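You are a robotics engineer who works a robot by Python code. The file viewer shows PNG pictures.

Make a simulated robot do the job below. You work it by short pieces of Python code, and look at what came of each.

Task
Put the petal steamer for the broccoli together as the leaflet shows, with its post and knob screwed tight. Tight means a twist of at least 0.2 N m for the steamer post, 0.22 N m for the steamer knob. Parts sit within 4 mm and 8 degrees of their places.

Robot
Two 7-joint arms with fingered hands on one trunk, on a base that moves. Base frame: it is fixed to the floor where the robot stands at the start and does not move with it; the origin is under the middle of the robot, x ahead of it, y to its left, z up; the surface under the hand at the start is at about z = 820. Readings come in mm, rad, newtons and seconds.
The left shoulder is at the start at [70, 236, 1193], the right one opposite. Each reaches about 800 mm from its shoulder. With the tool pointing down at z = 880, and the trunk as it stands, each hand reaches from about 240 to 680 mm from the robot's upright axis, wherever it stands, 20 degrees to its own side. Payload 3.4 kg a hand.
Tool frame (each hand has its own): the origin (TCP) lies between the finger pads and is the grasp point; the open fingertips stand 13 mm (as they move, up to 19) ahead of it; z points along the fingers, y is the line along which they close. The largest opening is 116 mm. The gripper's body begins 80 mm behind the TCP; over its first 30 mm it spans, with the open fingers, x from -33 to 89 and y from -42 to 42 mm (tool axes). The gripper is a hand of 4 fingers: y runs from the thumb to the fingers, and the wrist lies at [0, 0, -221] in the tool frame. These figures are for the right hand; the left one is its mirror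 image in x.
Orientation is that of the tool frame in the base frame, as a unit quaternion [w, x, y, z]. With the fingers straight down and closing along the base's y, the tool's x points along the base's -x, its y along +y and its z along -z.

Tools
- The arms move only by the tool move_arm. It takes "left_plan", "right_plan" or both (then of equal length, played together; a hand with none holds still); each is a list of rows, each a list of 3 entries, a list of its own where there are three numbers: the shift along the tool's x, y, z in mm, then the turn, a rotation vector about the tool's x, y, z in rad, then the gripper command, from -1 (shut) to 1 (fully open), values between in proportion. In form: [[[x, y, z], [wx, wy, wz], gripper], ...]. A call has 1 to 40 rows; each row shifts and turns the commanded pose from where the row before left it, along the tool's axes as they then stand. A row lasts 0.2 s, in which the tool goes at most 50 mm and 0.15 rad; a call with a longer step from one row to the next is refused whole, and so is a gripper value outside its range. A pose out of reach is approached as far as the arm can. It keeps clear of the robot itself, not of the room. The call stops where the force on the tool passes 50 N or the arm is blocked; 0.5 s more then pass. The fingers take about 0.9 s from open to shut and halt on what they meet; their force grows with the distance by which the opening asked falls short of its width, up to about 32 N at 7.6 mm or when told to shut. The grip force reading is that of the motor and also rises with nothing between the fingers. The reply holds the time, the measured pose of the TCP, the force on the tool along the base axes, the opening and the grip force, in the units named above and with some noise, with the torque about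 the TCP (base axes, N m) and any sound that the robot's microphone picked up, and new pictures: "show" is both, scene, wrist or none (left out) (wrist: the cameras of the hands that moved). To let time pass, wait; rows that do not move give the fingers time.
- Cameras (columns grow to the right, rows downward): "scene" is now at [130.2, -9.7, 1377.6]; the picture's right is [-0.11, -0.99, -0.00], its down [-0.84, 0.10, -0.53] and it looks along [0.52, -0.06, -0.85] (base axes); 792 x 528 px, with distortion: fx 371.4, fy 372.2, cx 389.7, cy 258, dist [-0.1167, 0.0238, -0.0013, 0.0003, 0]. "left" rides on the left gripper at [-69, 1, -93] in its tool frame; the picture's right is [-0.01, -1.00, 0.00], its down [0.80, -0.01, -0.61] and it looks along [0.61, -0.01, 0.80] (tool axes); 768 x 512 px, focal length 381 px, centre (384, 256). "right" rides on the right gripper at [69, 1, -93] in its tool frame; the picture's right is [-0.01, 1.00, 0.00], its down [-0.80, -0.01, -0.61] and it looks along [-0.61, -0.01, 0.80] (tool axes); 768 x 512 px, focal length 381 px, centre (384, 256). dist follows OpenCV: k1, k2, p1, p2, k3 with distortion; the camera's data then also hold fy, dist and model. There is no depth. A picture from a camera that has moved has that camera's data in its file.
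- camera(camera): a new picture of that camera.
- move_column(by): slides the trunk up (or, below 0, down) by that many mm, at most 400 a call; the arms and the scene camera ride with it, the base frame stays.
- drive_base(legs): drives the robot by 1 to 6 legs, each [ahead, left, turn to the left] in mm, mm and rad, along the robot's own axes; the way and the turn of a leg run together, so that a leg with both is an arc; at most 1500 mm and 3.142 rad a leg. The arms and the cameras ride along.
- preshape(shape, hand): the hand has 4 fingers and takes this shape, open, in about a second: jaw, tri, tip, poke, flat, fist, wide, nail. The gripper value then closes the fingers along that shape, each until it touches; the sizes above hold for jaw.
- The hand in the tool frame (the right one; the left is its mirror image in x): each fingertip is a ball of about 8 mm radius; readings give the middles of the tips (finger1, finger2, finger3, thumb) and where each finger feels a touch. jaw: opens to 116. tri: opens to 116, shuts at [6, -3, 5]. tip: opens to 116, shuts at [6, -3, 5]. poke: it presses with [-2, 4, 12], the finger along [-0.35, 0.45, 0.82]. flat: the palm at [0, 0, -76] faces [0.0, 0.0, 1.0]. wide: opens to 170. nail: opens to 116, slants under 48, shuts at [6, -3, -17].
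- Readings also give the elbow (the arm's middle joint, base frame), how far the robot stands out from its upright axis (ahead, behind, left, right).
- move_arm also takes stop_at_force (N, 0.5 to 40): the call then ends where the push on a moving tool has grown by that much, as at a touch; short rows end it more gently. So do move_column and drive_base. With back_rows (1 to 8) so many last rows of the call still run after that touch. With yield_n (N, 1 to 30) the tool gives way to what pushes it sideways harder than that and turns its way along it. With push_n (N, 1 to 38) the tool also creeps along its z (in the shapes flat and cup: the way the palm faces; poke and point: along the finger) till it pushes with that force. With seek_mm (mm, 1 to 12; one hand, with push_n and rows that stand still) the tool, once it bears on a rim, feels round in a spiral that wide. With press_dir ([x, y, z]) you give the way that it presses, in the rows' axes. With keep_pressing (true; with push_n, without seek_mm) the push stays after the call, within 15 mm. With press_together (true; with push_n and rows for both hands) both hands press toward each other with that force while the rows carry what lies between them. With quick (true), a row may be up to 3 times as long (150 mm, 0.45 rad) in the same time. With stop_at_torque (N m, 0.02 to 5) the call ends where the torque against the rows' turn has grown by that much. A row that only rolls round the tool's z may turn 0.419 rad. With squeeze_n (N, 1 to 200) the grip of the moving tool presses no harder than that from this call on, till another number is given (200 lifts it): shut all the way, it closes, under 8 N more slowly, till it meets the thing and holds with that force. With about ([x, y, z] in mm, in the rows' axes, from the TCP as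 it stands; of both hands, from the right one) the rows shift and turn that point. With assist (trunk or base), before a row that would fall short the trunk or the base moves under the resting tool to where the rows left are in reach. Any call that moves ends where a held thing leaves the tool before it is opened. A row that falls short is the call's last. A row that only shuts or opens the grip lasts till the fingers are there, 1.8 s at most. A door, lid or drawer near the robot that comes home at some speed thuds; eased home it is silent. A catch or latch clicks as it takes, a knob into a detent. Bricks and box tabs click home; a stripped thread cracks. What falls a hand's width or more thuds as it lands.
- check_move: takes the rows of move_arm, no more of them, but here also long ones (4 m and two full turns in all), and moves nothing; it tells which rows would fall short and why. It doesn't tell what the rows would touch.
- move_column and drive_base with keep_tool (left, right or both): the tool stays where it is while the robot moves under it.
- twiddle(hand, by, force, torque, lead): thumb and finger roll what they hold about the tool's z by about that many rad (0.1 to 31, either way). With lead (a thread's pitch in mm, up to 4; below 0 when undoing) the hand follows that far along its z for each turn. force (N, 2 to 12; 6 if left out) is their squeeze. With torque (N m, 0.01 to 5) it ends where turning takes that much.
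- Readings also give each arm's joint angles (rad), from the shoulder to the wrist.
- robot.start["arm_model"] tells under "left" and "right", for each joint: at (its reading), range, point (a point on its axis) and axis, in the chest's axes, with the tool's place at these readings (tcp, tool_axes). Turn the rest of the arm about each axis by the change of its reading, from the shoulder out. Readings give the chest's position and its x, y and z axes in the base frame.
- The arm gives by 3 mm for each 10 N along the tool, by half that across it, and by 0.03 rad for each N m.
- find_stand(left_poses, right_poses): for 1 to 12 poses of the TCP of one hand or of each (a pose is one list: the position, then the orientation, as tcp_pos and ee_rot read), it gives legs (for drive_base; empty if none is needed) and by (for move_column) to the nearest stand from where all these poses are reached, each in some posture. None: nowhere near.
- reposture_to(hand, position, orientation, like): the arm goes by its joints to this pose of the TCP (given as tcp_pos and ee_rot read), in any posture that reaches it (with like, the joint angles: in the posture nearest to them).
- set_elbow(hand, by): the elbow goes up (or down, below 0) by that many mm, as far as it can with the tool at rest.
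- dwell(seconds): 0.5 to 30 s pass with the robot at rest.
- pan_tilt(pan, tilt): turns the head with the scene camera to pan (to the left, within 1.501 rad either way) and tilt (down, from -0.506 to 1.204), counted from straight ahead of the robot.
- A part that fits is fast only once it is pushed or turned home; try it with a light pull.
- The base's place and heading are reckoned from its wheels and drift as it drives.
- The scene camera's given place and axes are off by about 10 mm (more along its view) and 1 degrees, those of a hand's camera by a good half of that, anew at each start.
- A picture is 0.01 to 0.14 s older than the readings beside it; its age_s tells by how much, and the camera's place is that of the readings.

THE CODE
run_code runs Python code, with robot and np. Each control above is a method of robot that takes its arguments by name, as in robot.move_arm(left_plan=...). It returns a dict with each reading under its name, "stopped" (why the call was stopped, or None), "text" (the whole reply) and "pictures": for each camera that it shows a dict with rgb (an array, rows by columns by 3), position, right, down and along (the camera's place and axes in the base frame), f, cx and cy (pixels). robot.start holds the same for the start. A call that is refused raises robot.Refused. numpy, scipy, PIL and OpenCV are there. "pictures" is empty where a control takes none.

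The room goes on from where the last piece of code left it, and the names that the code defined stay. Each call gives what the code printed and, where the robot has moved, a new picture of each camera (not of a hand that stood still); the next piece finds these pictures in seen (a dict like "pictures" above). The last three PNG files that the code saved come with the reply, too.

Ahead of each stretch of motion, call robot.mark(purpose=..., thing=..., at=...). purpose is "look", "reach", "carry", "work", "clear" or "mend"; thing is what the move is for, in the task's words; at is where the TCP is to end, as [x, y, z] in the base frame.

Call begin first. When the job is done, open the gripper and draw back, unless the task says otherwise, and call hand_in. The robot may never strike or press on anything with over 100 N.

Request:
begin()

```text
The code runs in /workdir/runs/start0.
t: 0.0
left_tcp_pos: [539.2, 114.1, 1073.6]
left_ee_rot: [-0.001, -0.001, 1.0, 0.0]
left_contact_force: [-0.6, 0.4, 0.1]
left_ft_torque: [0.0, 0.01, -0.01]
left_opening: 115.8
left_grasp_force: 0.1
left_shape: jaw
left_fingertips: [[-19.4, 66.3, 5.0], [19.5, 65.8, 4.9], [18.6, -65.7, 5.7], [-19.3, -65.7, 5.3]]
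left_joint angles: [1.754, 0.443, -1.517, 1.312, -1.443, 1.74, -0.686]
left_elbow: [324.5, 330.0, 1243.5]
right_tcp_pos: [394.7, -267.2, 1094.3]
right_ee_rot: [0.0, 0.0, 1.0, 0.0]
right_contact_force: [-0.2, 1.1, 0.6]
right_ft_torque: [0.02, 0.01, 0.01]
right_opening: 115.9
right_grasp_force: 0.1
right_shape: jaw
right_fingertips: [[18.6, 66.8, 4.9], [-18.6, 66.3, 5.2], [-18.7, -66.2, 5.6], [19.4, -65.8, 5.3]]
right_joint angles: [-0.326, 2.192, 0.552, 2.073, 2.154, -1.417, -0.84]
right_elbow: [148.9, -450.3, 1347.6]
trunk travel left (down, up): [-700.0, 240.0]
robot x, y, heading: [-0.6, 1.7, -0.002]
stands out: [635.0, 263.0, 393.0, 528.0]
chest position: [3.7, -2.3, 1193.1]
chest axes: [[1.0, 0.0, -0.0028], [0.0, 1.0, 0.0006], [0.0028, -0.0006, 1.0]]
head pan, tilt: [-0.115, 1.012]
at 0 s; pictures: scene, right, left
```

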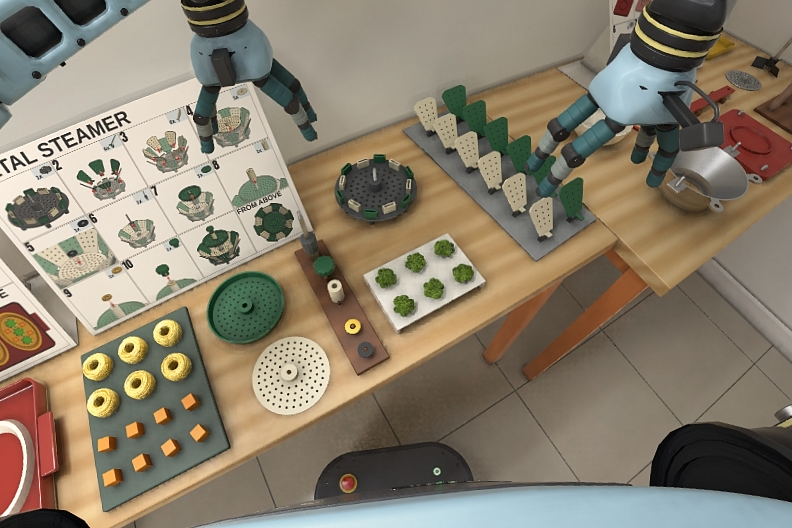

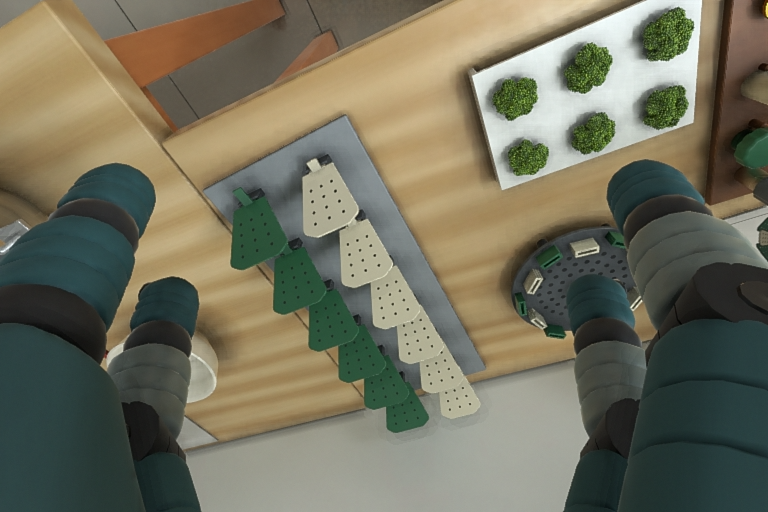

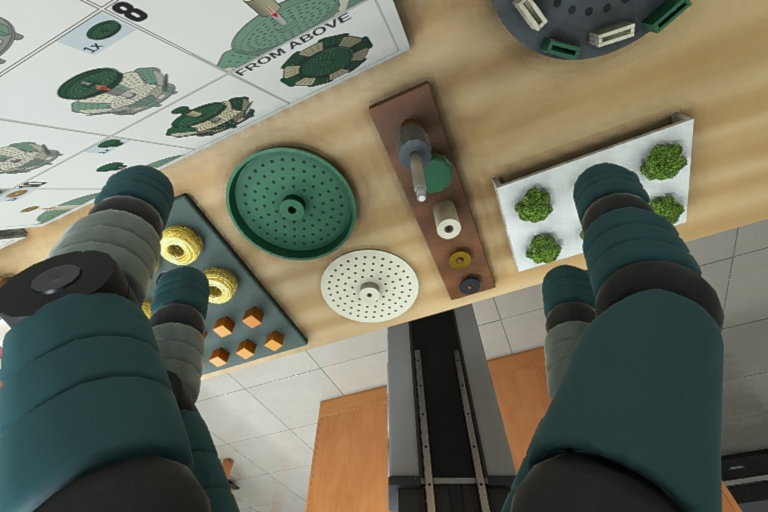

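```python
import numpy as np, cv2, os, json
from PIL import Image
print(robot.start.keys())
print(robot.start['pictures'].keys())
for k,v in robot.start['pictures'].items():
    print(k,{a:b for a,b in v.items() if a!='rgb'})
print(robot.start['arm_model'])
def crop(rgb,box,s,name):
    im=Image.fromarray(rgb).crop(box)
    im=im.resize((int(im.width*s),int(im.height*s)),Image.LANCZOS); im.save(name)
P0=robot.start['pictures']
crop(P0['scene']['rgb'],(0,70,320,340),4,'a.png')
crop(P0['scene']['rgb'],(280,70,620,380),3.5,'b.png')
print(os.getcwd(), os.listdir('.'))
```

```text
dict_keys(['stopped', 'text', 't', 'left_tcp_pos', 'left_ee_rot', 'left_contact_force', 'left_ft_torque', 'left_opening', 'left_grasp_force', 'left_shape', 'left_fingertips', 'left_joint angles', 'left_elbow', 'right_tcp_pos', 'right_ee_rot', 'right_contact_force', 'right_ft_torque', 'right_opening', 'right_grasp_force', 'right_shape', 'right_fingertips', 'right_joint angles', 'right_elbow', 'trunk travel left (down, up)', 'robot x, y, heading', 'stands out', 'chest position', 'chest axes', 'head pan, tilt', 'pictures', 'arm_model'])
dict_keys(['scene', 'right', 'left'])
scene {'position': array([ 130.2,   -9.7, 1377.6]), 'right': array([-1.146e-01, -9.934e-01, -3.000e-04]), 'down': array([-0.8437,  0.0975, -0.5279]), 'along': array([ 0.5244, -0.0602, -0.8493]), 'f': 371.4, 'cx': 389.7, 'cy': 258.0, 'fy': 372.2, 'dist': array([-0.1167,  0.0238, -0.0013,  0.0003,  0.    ]), 'model': 'radial', 'age_s': 0.115}
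right {'position': array([ 322.4, -266.6, 1187.4]), 'right': array([0.009 , 1.    , 0.0024]), 'down': array([ 0.7955, -0.0086,  0.6059]), 'along': array([ 0.6059, -0.0036, -0.7955]), 'f': 381.4, 'cx': 384.0, 'cy': 256.0, 'age_s': 0.115}
left {'position': array([ 607.9,  114.9, 1166. ]), 'right': array([ 9.2e-03, -1.0e+00, -6.0e-04]), 'down': array([-0.7941, -0.0078,  0.6078]), 'along': array([-0.6078, -0.0052, -0.7941]), 'f': 381.4, 'cx': 384.0, 'cy': 256.0, 'age_s': 0.118}
{'left': {'at': [1.75475, 0.44349, -1.51634, 1.31266, -1.44374, 1.74027, -0.68609], 'range': [[-1.15192, 2.96706], [-0.40143, 2.56563], [-2.56563, 2.56563], [0.03491, 2.51327], [-2.86234, 2.86234], [-2.00713, 2.00713], [-3.00197, 3.00197]], 'point': [[66.7, 170.0, 0.2], [66.7, 236.9, 0.1], [139.5, 272.1, 13.9], [321.3, 328.4, 49.7], [403.4, 272.8, 70.1], [532.2, 115.5, 105.6], [532.4, 115.4, 50.6]], 'axis': [[0.0, -1.0, 0.0006], [-0.1856, 0.0006, 0.9826], [-0.8876, -0.4291, -0.1674], [0.2083, -0.0497, -0.9768], [-0.6238, 0.7624, -0.1718], [0.7736, 0.6336, 0.003], [-0.0044, 0.0006, 1.0]], 'slides': [False, False, False, False, False, False, False], 'tcp': [533.2, 115.3, -115.9], 'tool_axes': [[-1.0, -0.0001, -0.0044], [-0.0001, 1.0, -0.0006], [0.0044, -0.0006, -1.0]]}, 'right': {'at': [-0.32725, 2.19161, 0.55152, 2.0738, 2.15339, -1.41703, -0.8402], 'range': [[-1.15192, 2.96706], [-0.40143, 2.56563], [-2.56563, 2.56563], [0.03491, 2.51327], [-2.86234, 2.86234], [-2.00713, 2.00713], [-3.00197, 3.00197]], 'point': [[66.7, -168.4, 0.4], [66.7, -235.3, 0.4], [81.9, -302.0, 45.7], [144.5, -449.0, 155.1], [233.7, -401.2, 156.3], [385.8, -265.2, 125.3], [386.1, -265.2, 70.3]], 'axis': [[0.0, -1.0, 0.0006], [-0.9478, 0.0002, 0.3188], [0.1854, -0.8131, 0.5518], [-0.2757, 0.496, 0.8234], [0.737, 0.659, -0.1502],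 [0.667, -0.745, 0.0039], [0.0049, -0.0008, -1.0]], 'slides': [False, False, False, False, False, False, False], 'tcp': [386.9, -265.3, -96.2], 'tool_axes': [[-1.0, 0.0004, -0.0049], [0.0004, 1.0, -0.0008], [0.0049, -0.0008, -1.0]]}}
/workdir/runs/start0 ['now.json', '.link', '.new', 'a.png', '.mark', '.shown', 'printed.txt', 'pics', 'b.png']
at 0 s; pictures: a.png, b.png
```

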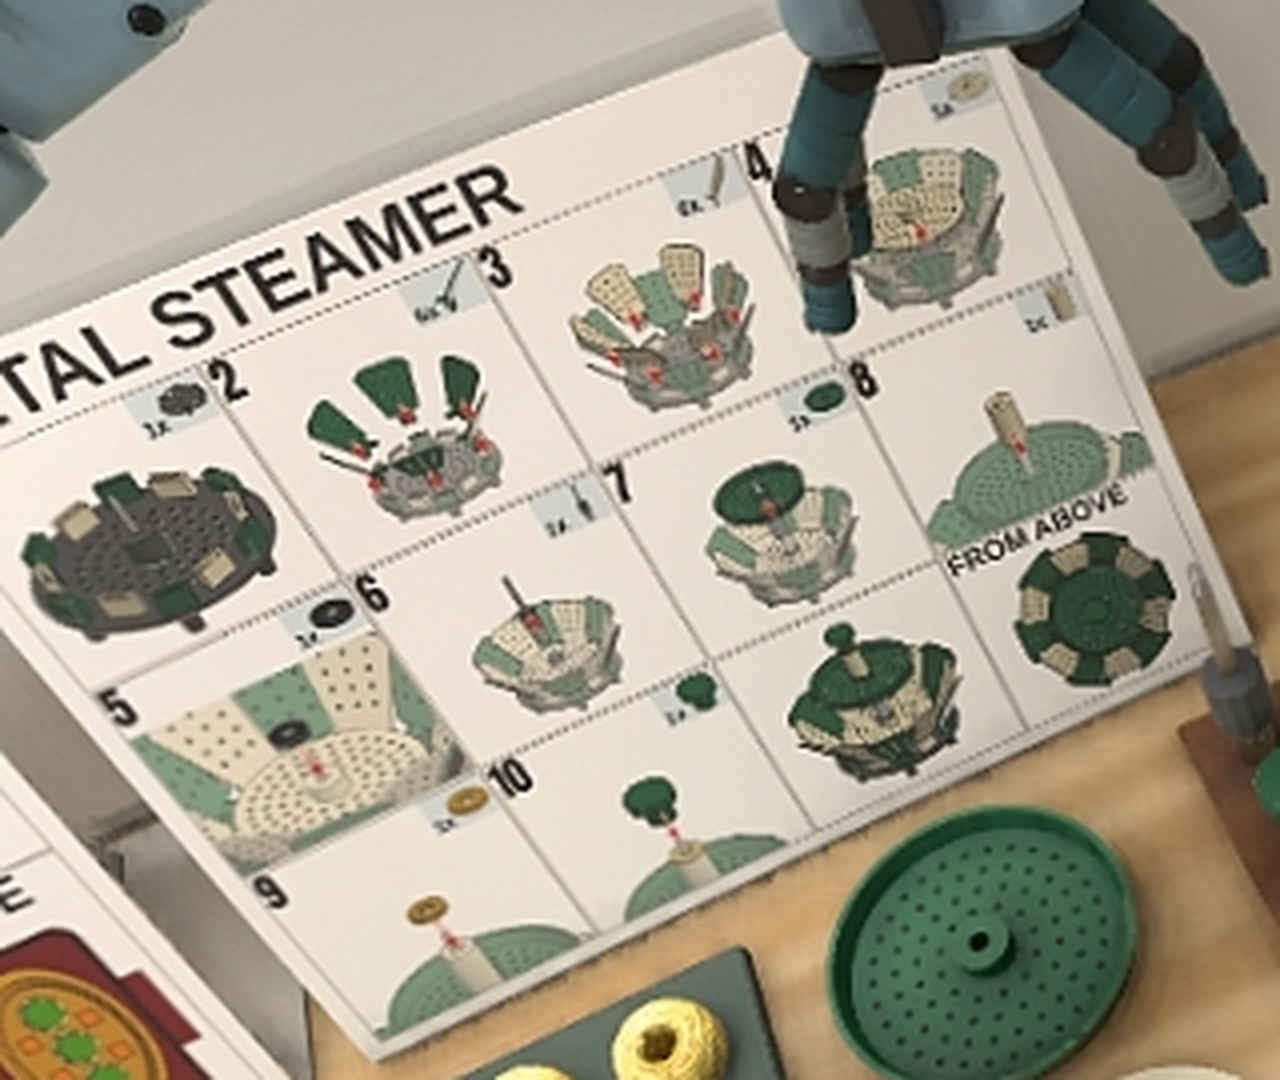

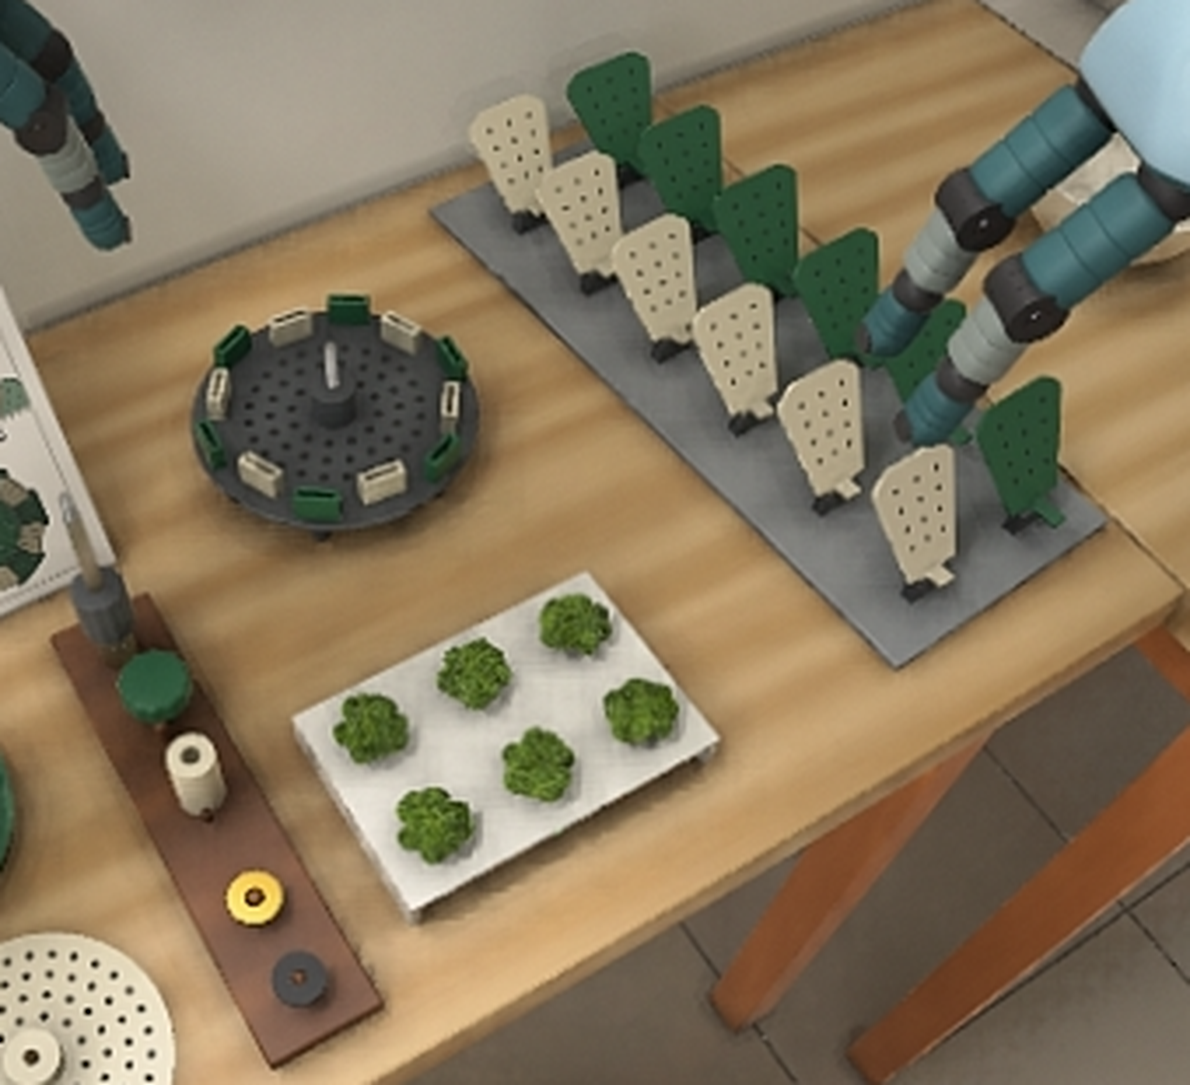

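```python
def avg(cam,n=6):
    ims=[];
    for i in range(n):
        r=robot.camera(camera=cam); p=r['pictures'][cam]; ims.append(p['rgb'].astype(np.float32))
    p=dict(p); p['rgb']=np.clip(np.mean(ims,0)+0.5,0,255).astype(np.uint8); return p
S0=avg('scene'); R0=avg('right'); L0=avg('left')
for p in (S0,R0,L0): print({a:b for a,b in p.items() if a!='rgb'})
crop(R0['rgb'],(190,100,510,440),3.5,'a.png')
crop(L0['rgb'],(210,0,720,340),2.8,'b.png')
crop(R0['rgb'],(490,200,680,360),6,'c.png')
```

```text
{'position': array([ 130.2,   -9.7, 1377.6]), 'right': array([-1.146e-01, -9.934e-01, -3.000e-04]), 'down': array([-0.8437,  0.0975, -0.5279]), 'along': array([ 0.5244, -0.0602, -0.8493]), 'f': 371.4, 'cx': 389.7, 'cy': 258.0, 'fy': 372.2, 'dist': array([-0.1167,  0.0238, -0.0013,  0.0003,  0.    ]), 'model': 'radial', 'age_s': 0.115}
{'position': array([ 322.4, -266.6, 1187.4]), 'right': array([0.009 , 1.    , 0.0024]), 'down': array([ 0.7955, -0.0086,  0.6059]), 'along': array([ 0.6059, -0.0036, -0.7955]), 'f': 381.4, 'cx': 384.0, 'cy': 256.0, 'age_s': 0.115}
{'position': array([ 607.9,  114.9, 1166. ]), 'right': array([ 9.2e-03, -1.0e+00, -6.0e-04]), 'down': array([-0.7941, -0.0078,  0.6078]), 'along': array([-0.6078, -0.0052, -0.7941]), 'f': 381.4, 'cx': 384.0, 'cy': 256.0, 'age_s': 0.118}
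at 0 s; pictures: a.png, b.png, c.png
```

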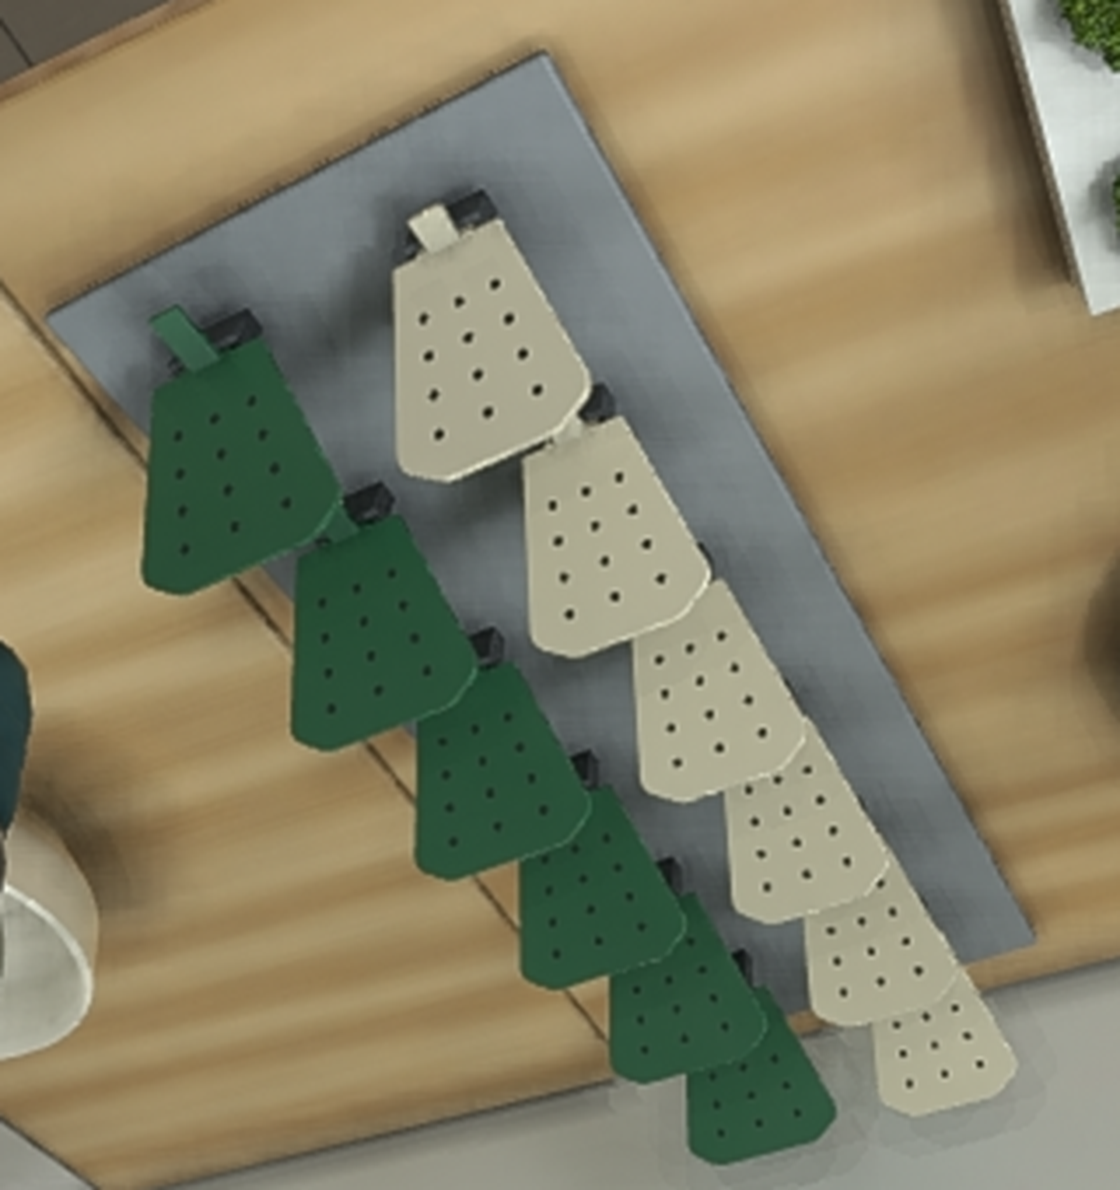

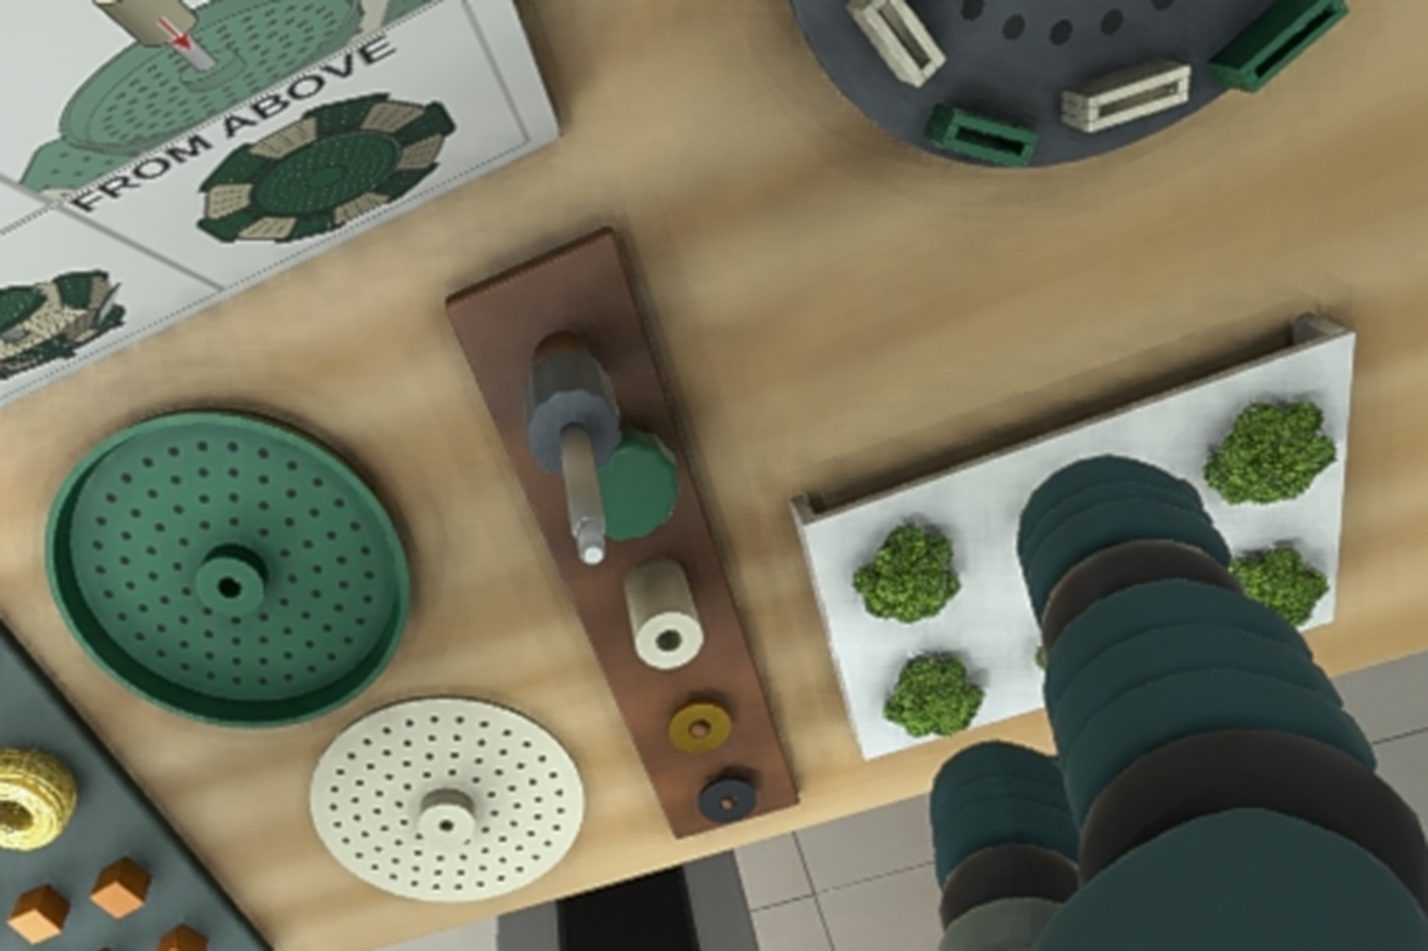

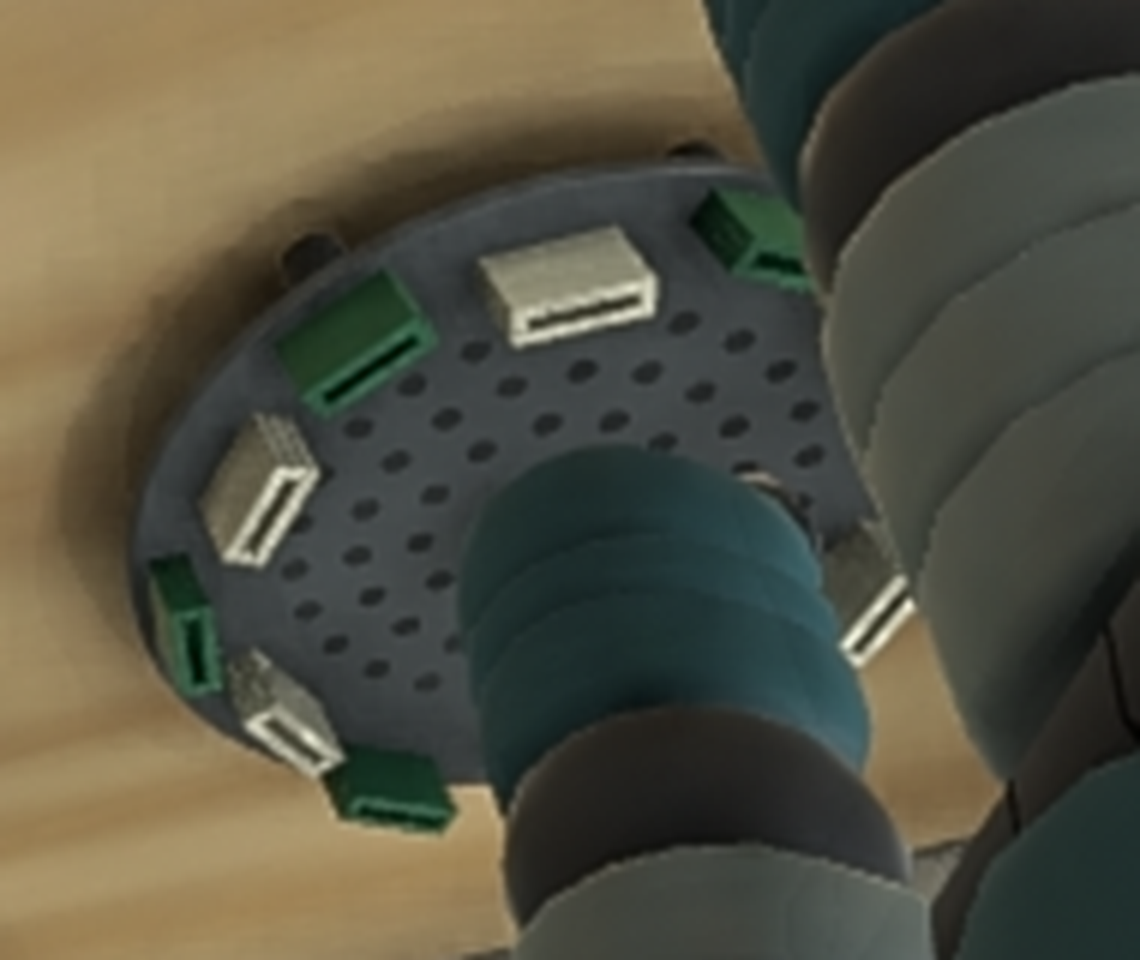

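```python
from scipy.spatial.transform import Rotation as Rot
from scipy.optimize import least_squares
np.set_printoptions(precision=2,suppress=True,linewidth=150)
def camR(p): return np.array([p['right'],p['down'],p['along']],float)
def ray(p,u,v):
    if 'dist' in p:
        K=np.array([[p['f'],0,p['cx']],[0,p['fy'],p['cy']],[0,0,1]])
        xy=cv2.undistortPointsIter(np.array([[[u,v]]],float),K,np.array(p['dist']),None,None,(3,100,1e-10))[0,0]
    else: xy=np.array([(u-p['cx'])/p['f'],(v-p['cy'])/p['f']])
    d=camR(p).T@np.array([xy[0],xy[1],1.0]); return np.array(p['position'],float),d/np.linalg.norm(d)
def proj(p,X):
    X=np.atleast_2d(np.array(X,float)); c=(X-np.array(p['position']))@camR(p).T
    x=c[:,0]/c[:,2]; y=c[:,1]/c[:,2]
    if 'dist' in p:
        k1,k2,p1,p2,k3=p['dist']; r2=x*x+y*y; f=1+k1*r2+k2*r2**2+k3*r2**3
        x,y=x*f+2*p1*x*y+p2*(r2+2*x*x), y*f+p1*(r2+2*y*y)+2*p2*x*y
    return np.c_[p['f']*x+p['cx'],p.get('fy',p['f'])*y+p['cy']]
def onz(p,u,v,z):
    o,d=ray(p,u,v); return o+d*(z-o[2])/d[2]
def tri(obs):
    A=np.zeros((3,3));b=np.zeros(3);rs=[]
    for p,u,v in obs:
        o,d=ray(p,u,v); M=np.eye(3)-np.outer(d,d); A+=M;b+=M@o; rs.append((o,M))
    X=np.linalg.solve(A,b); return X,[round(float(np.linalg.norm(M@(X-o))),2) for o,M in rs]
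print(np.abs(S0['rgb'].astype(int)-P0['scene']['rgb']).mean())
# rectify the leaflet
src=np.float32([[1,177],[250,81],[310,230],[95,333]])
def rect(p,quad,W,H,name):
    K=np.array([[p['f'],0,p['cx']],[0,p.get('fy',p['f']),p['cy']],[0,0,1]])
    dist=np.array(p.get('dist',np.zeros(5)))
    und=cv2.undistortPoints(np.float32(quad)[:,None],K,dist)[:,0]
    Hm=cv2.getPerspectiveTransform(np.float32([[0,0],[W,0],[W,H],[0,H]]),und.astype(np.float32))
    g=np.stack(np.meshgrid(np.arange(W),np.arange(H)),-1).reshape(-1,1,2).astype(np.float32)
    n=cv2.perspectiveTransform(g,Hm)[:,0]
    uv,_=cv2.projectPoints(np.c_[n,np.ones(len(n))].astype(np.float64),np.zeros(3),np.zeros(3),K,dist)
    uv=uv.reshape(H,W,2).astype(np.float32)
    out=cv2.remap(p['rgb'],uv[...,0],uv[...,1],cv2.INTER_LANCZOS4)
    Image.fromarray(out).save(name); return out
crop(S0['rgb'],(55,105,205,215),9,'a.png')
crop(S0['rgb'],(0,155,160,295),8,'b.png')
crop(S0['rgb'],(325,140,430,235),12,'c.png')
```

```text
0.6175629400061218
at 0 s; pictures: a.png, b.png, c.png
```

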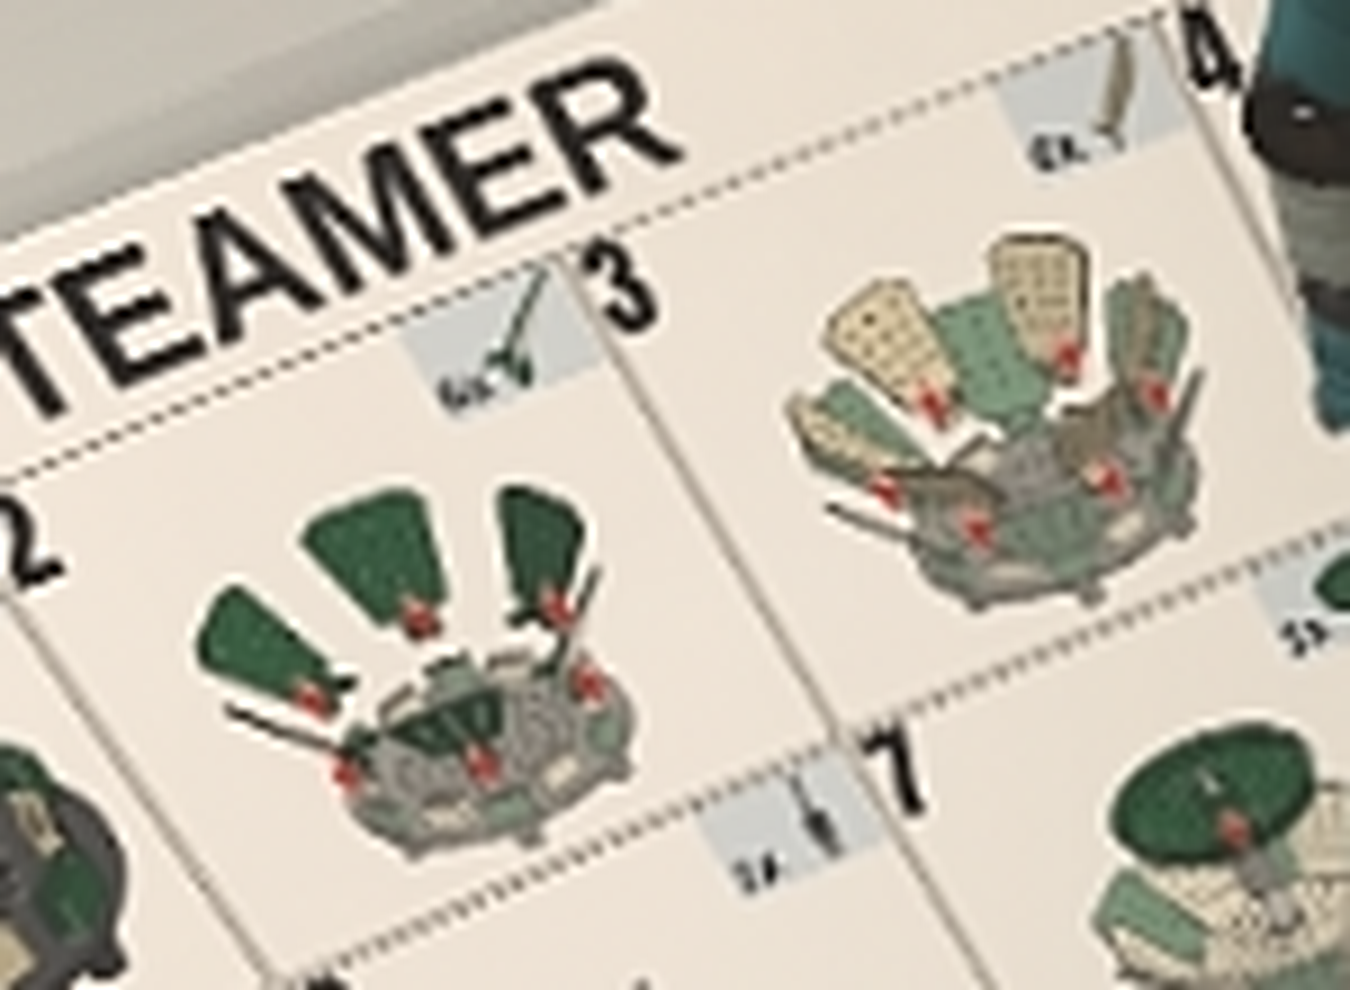

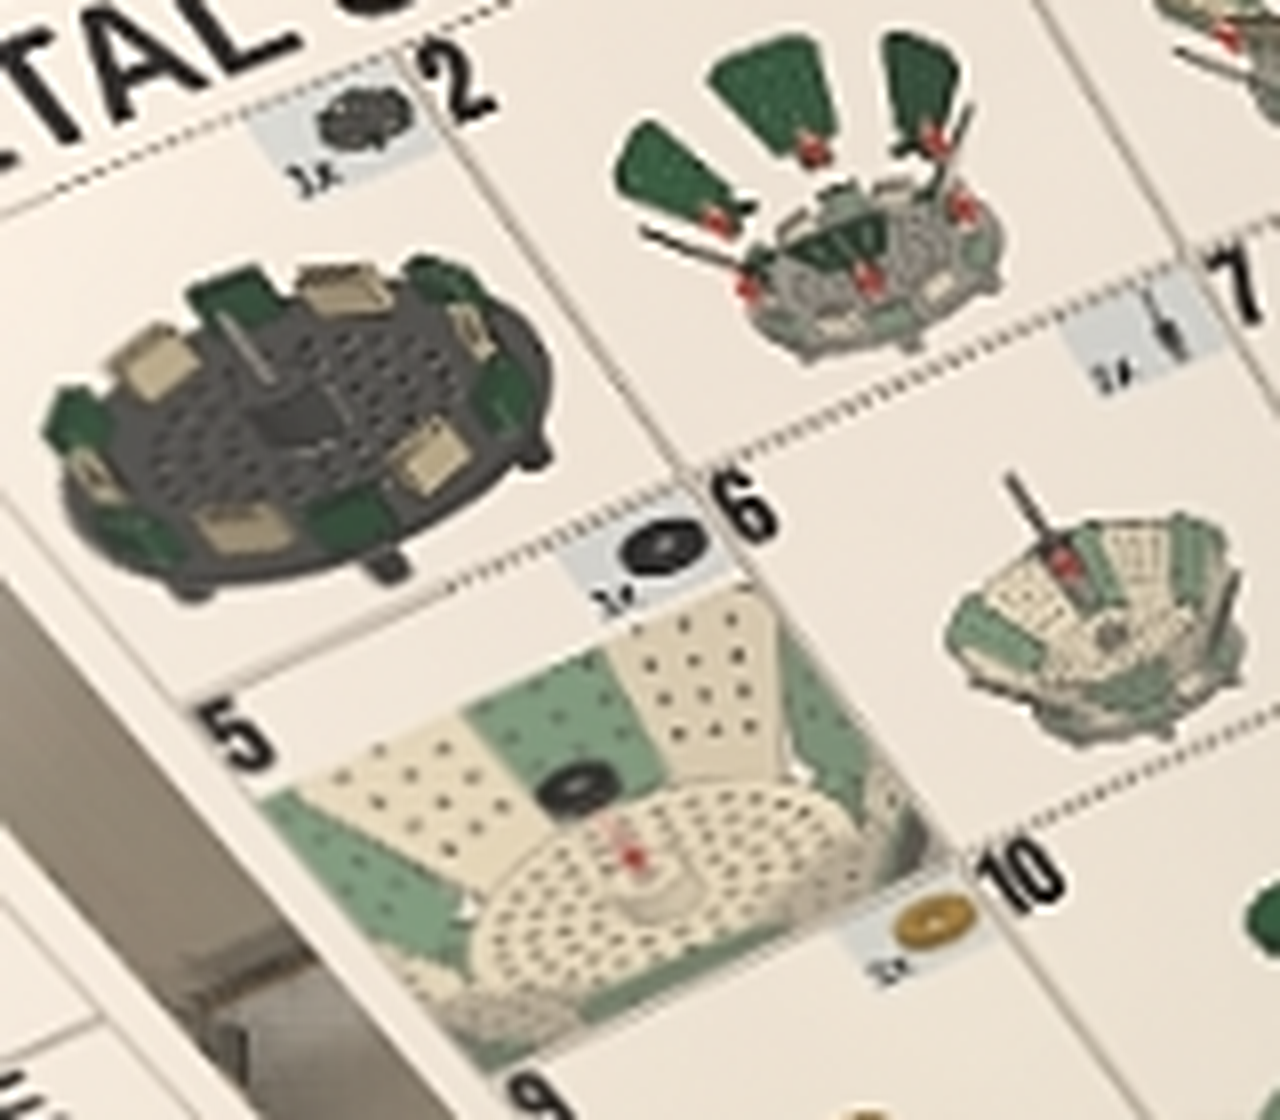

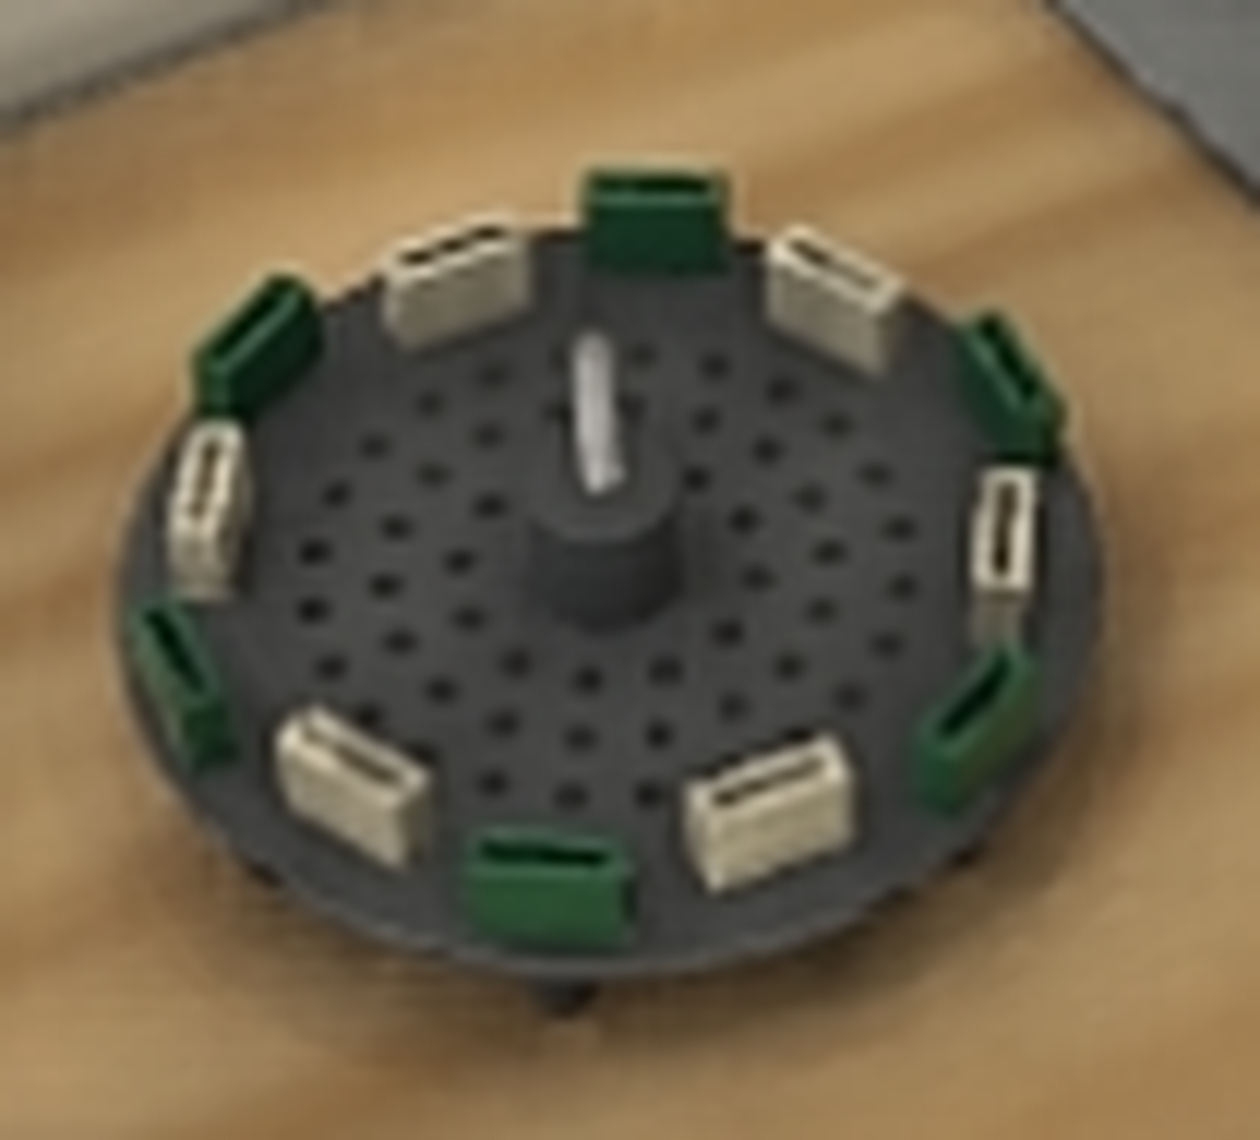

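```python
from PIL import ImageDraw
def zoom(p,box,s,name,pts=None,lines=None,step=10,gamma=1.0):
    rgb=p['rgb'] if isinstance(p,dict) else p
    if gamma!=1.0: rgb=(255*(rgb/255.)**gamma).astype(np.uint8)
    x0,y0,x1,y1=[int(b) for b in box]
    im=Image.fromarray(rgb).crop((x0,y0,x1,y1)); im=im.resize((int(im.width*s),int(im.height*s)),Image.BICUBIC)
    d=ImageDraw.Draw(im)
    T=lambda u,v:((u+0.5-x0)*s,(v+0.5-y0)*s)
    if step:
        for u in range((x0//step+1)*step,x1,step):
            X=T(u,0)[0]; d.line([X,0,X,8],fill=(255,255,0)); d.text((X+2,8),str(u),fill=(255,255,0))
        for v in range((y0//step+1)*step,y1,step):
            Y=T(0,v)[1]; d.line([0,Y,8,Y],fill=(255,255,0)); d.text((10,Y-5),str(v),fill=(255,255,0))
    if lines is not None:
        for L in lines:
            d.line([T(*q) for q in L],fill=(255,0,255),width=1)
    if pts is not None:
        for i,q in enumerate(pts):
            X,Y=T(*q[:2]); d.ellipse([X-2,Y-2,X+2,Y+2],outline=(255,0,0)); 
            if len(q)>2: d.text((X+4,Y-4),str(q[2]),fill=(255,60,60))
    im.save(name)
zoom(S0,(520,165,600,265),12,'a.png')
zoom(R0,(220,140,370,280),8,'b.png')
zoom(S0,(395,75,500,180),11,'c.png')
```

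```text
at 0 s; pictures: a.png, b.png, c.png
```

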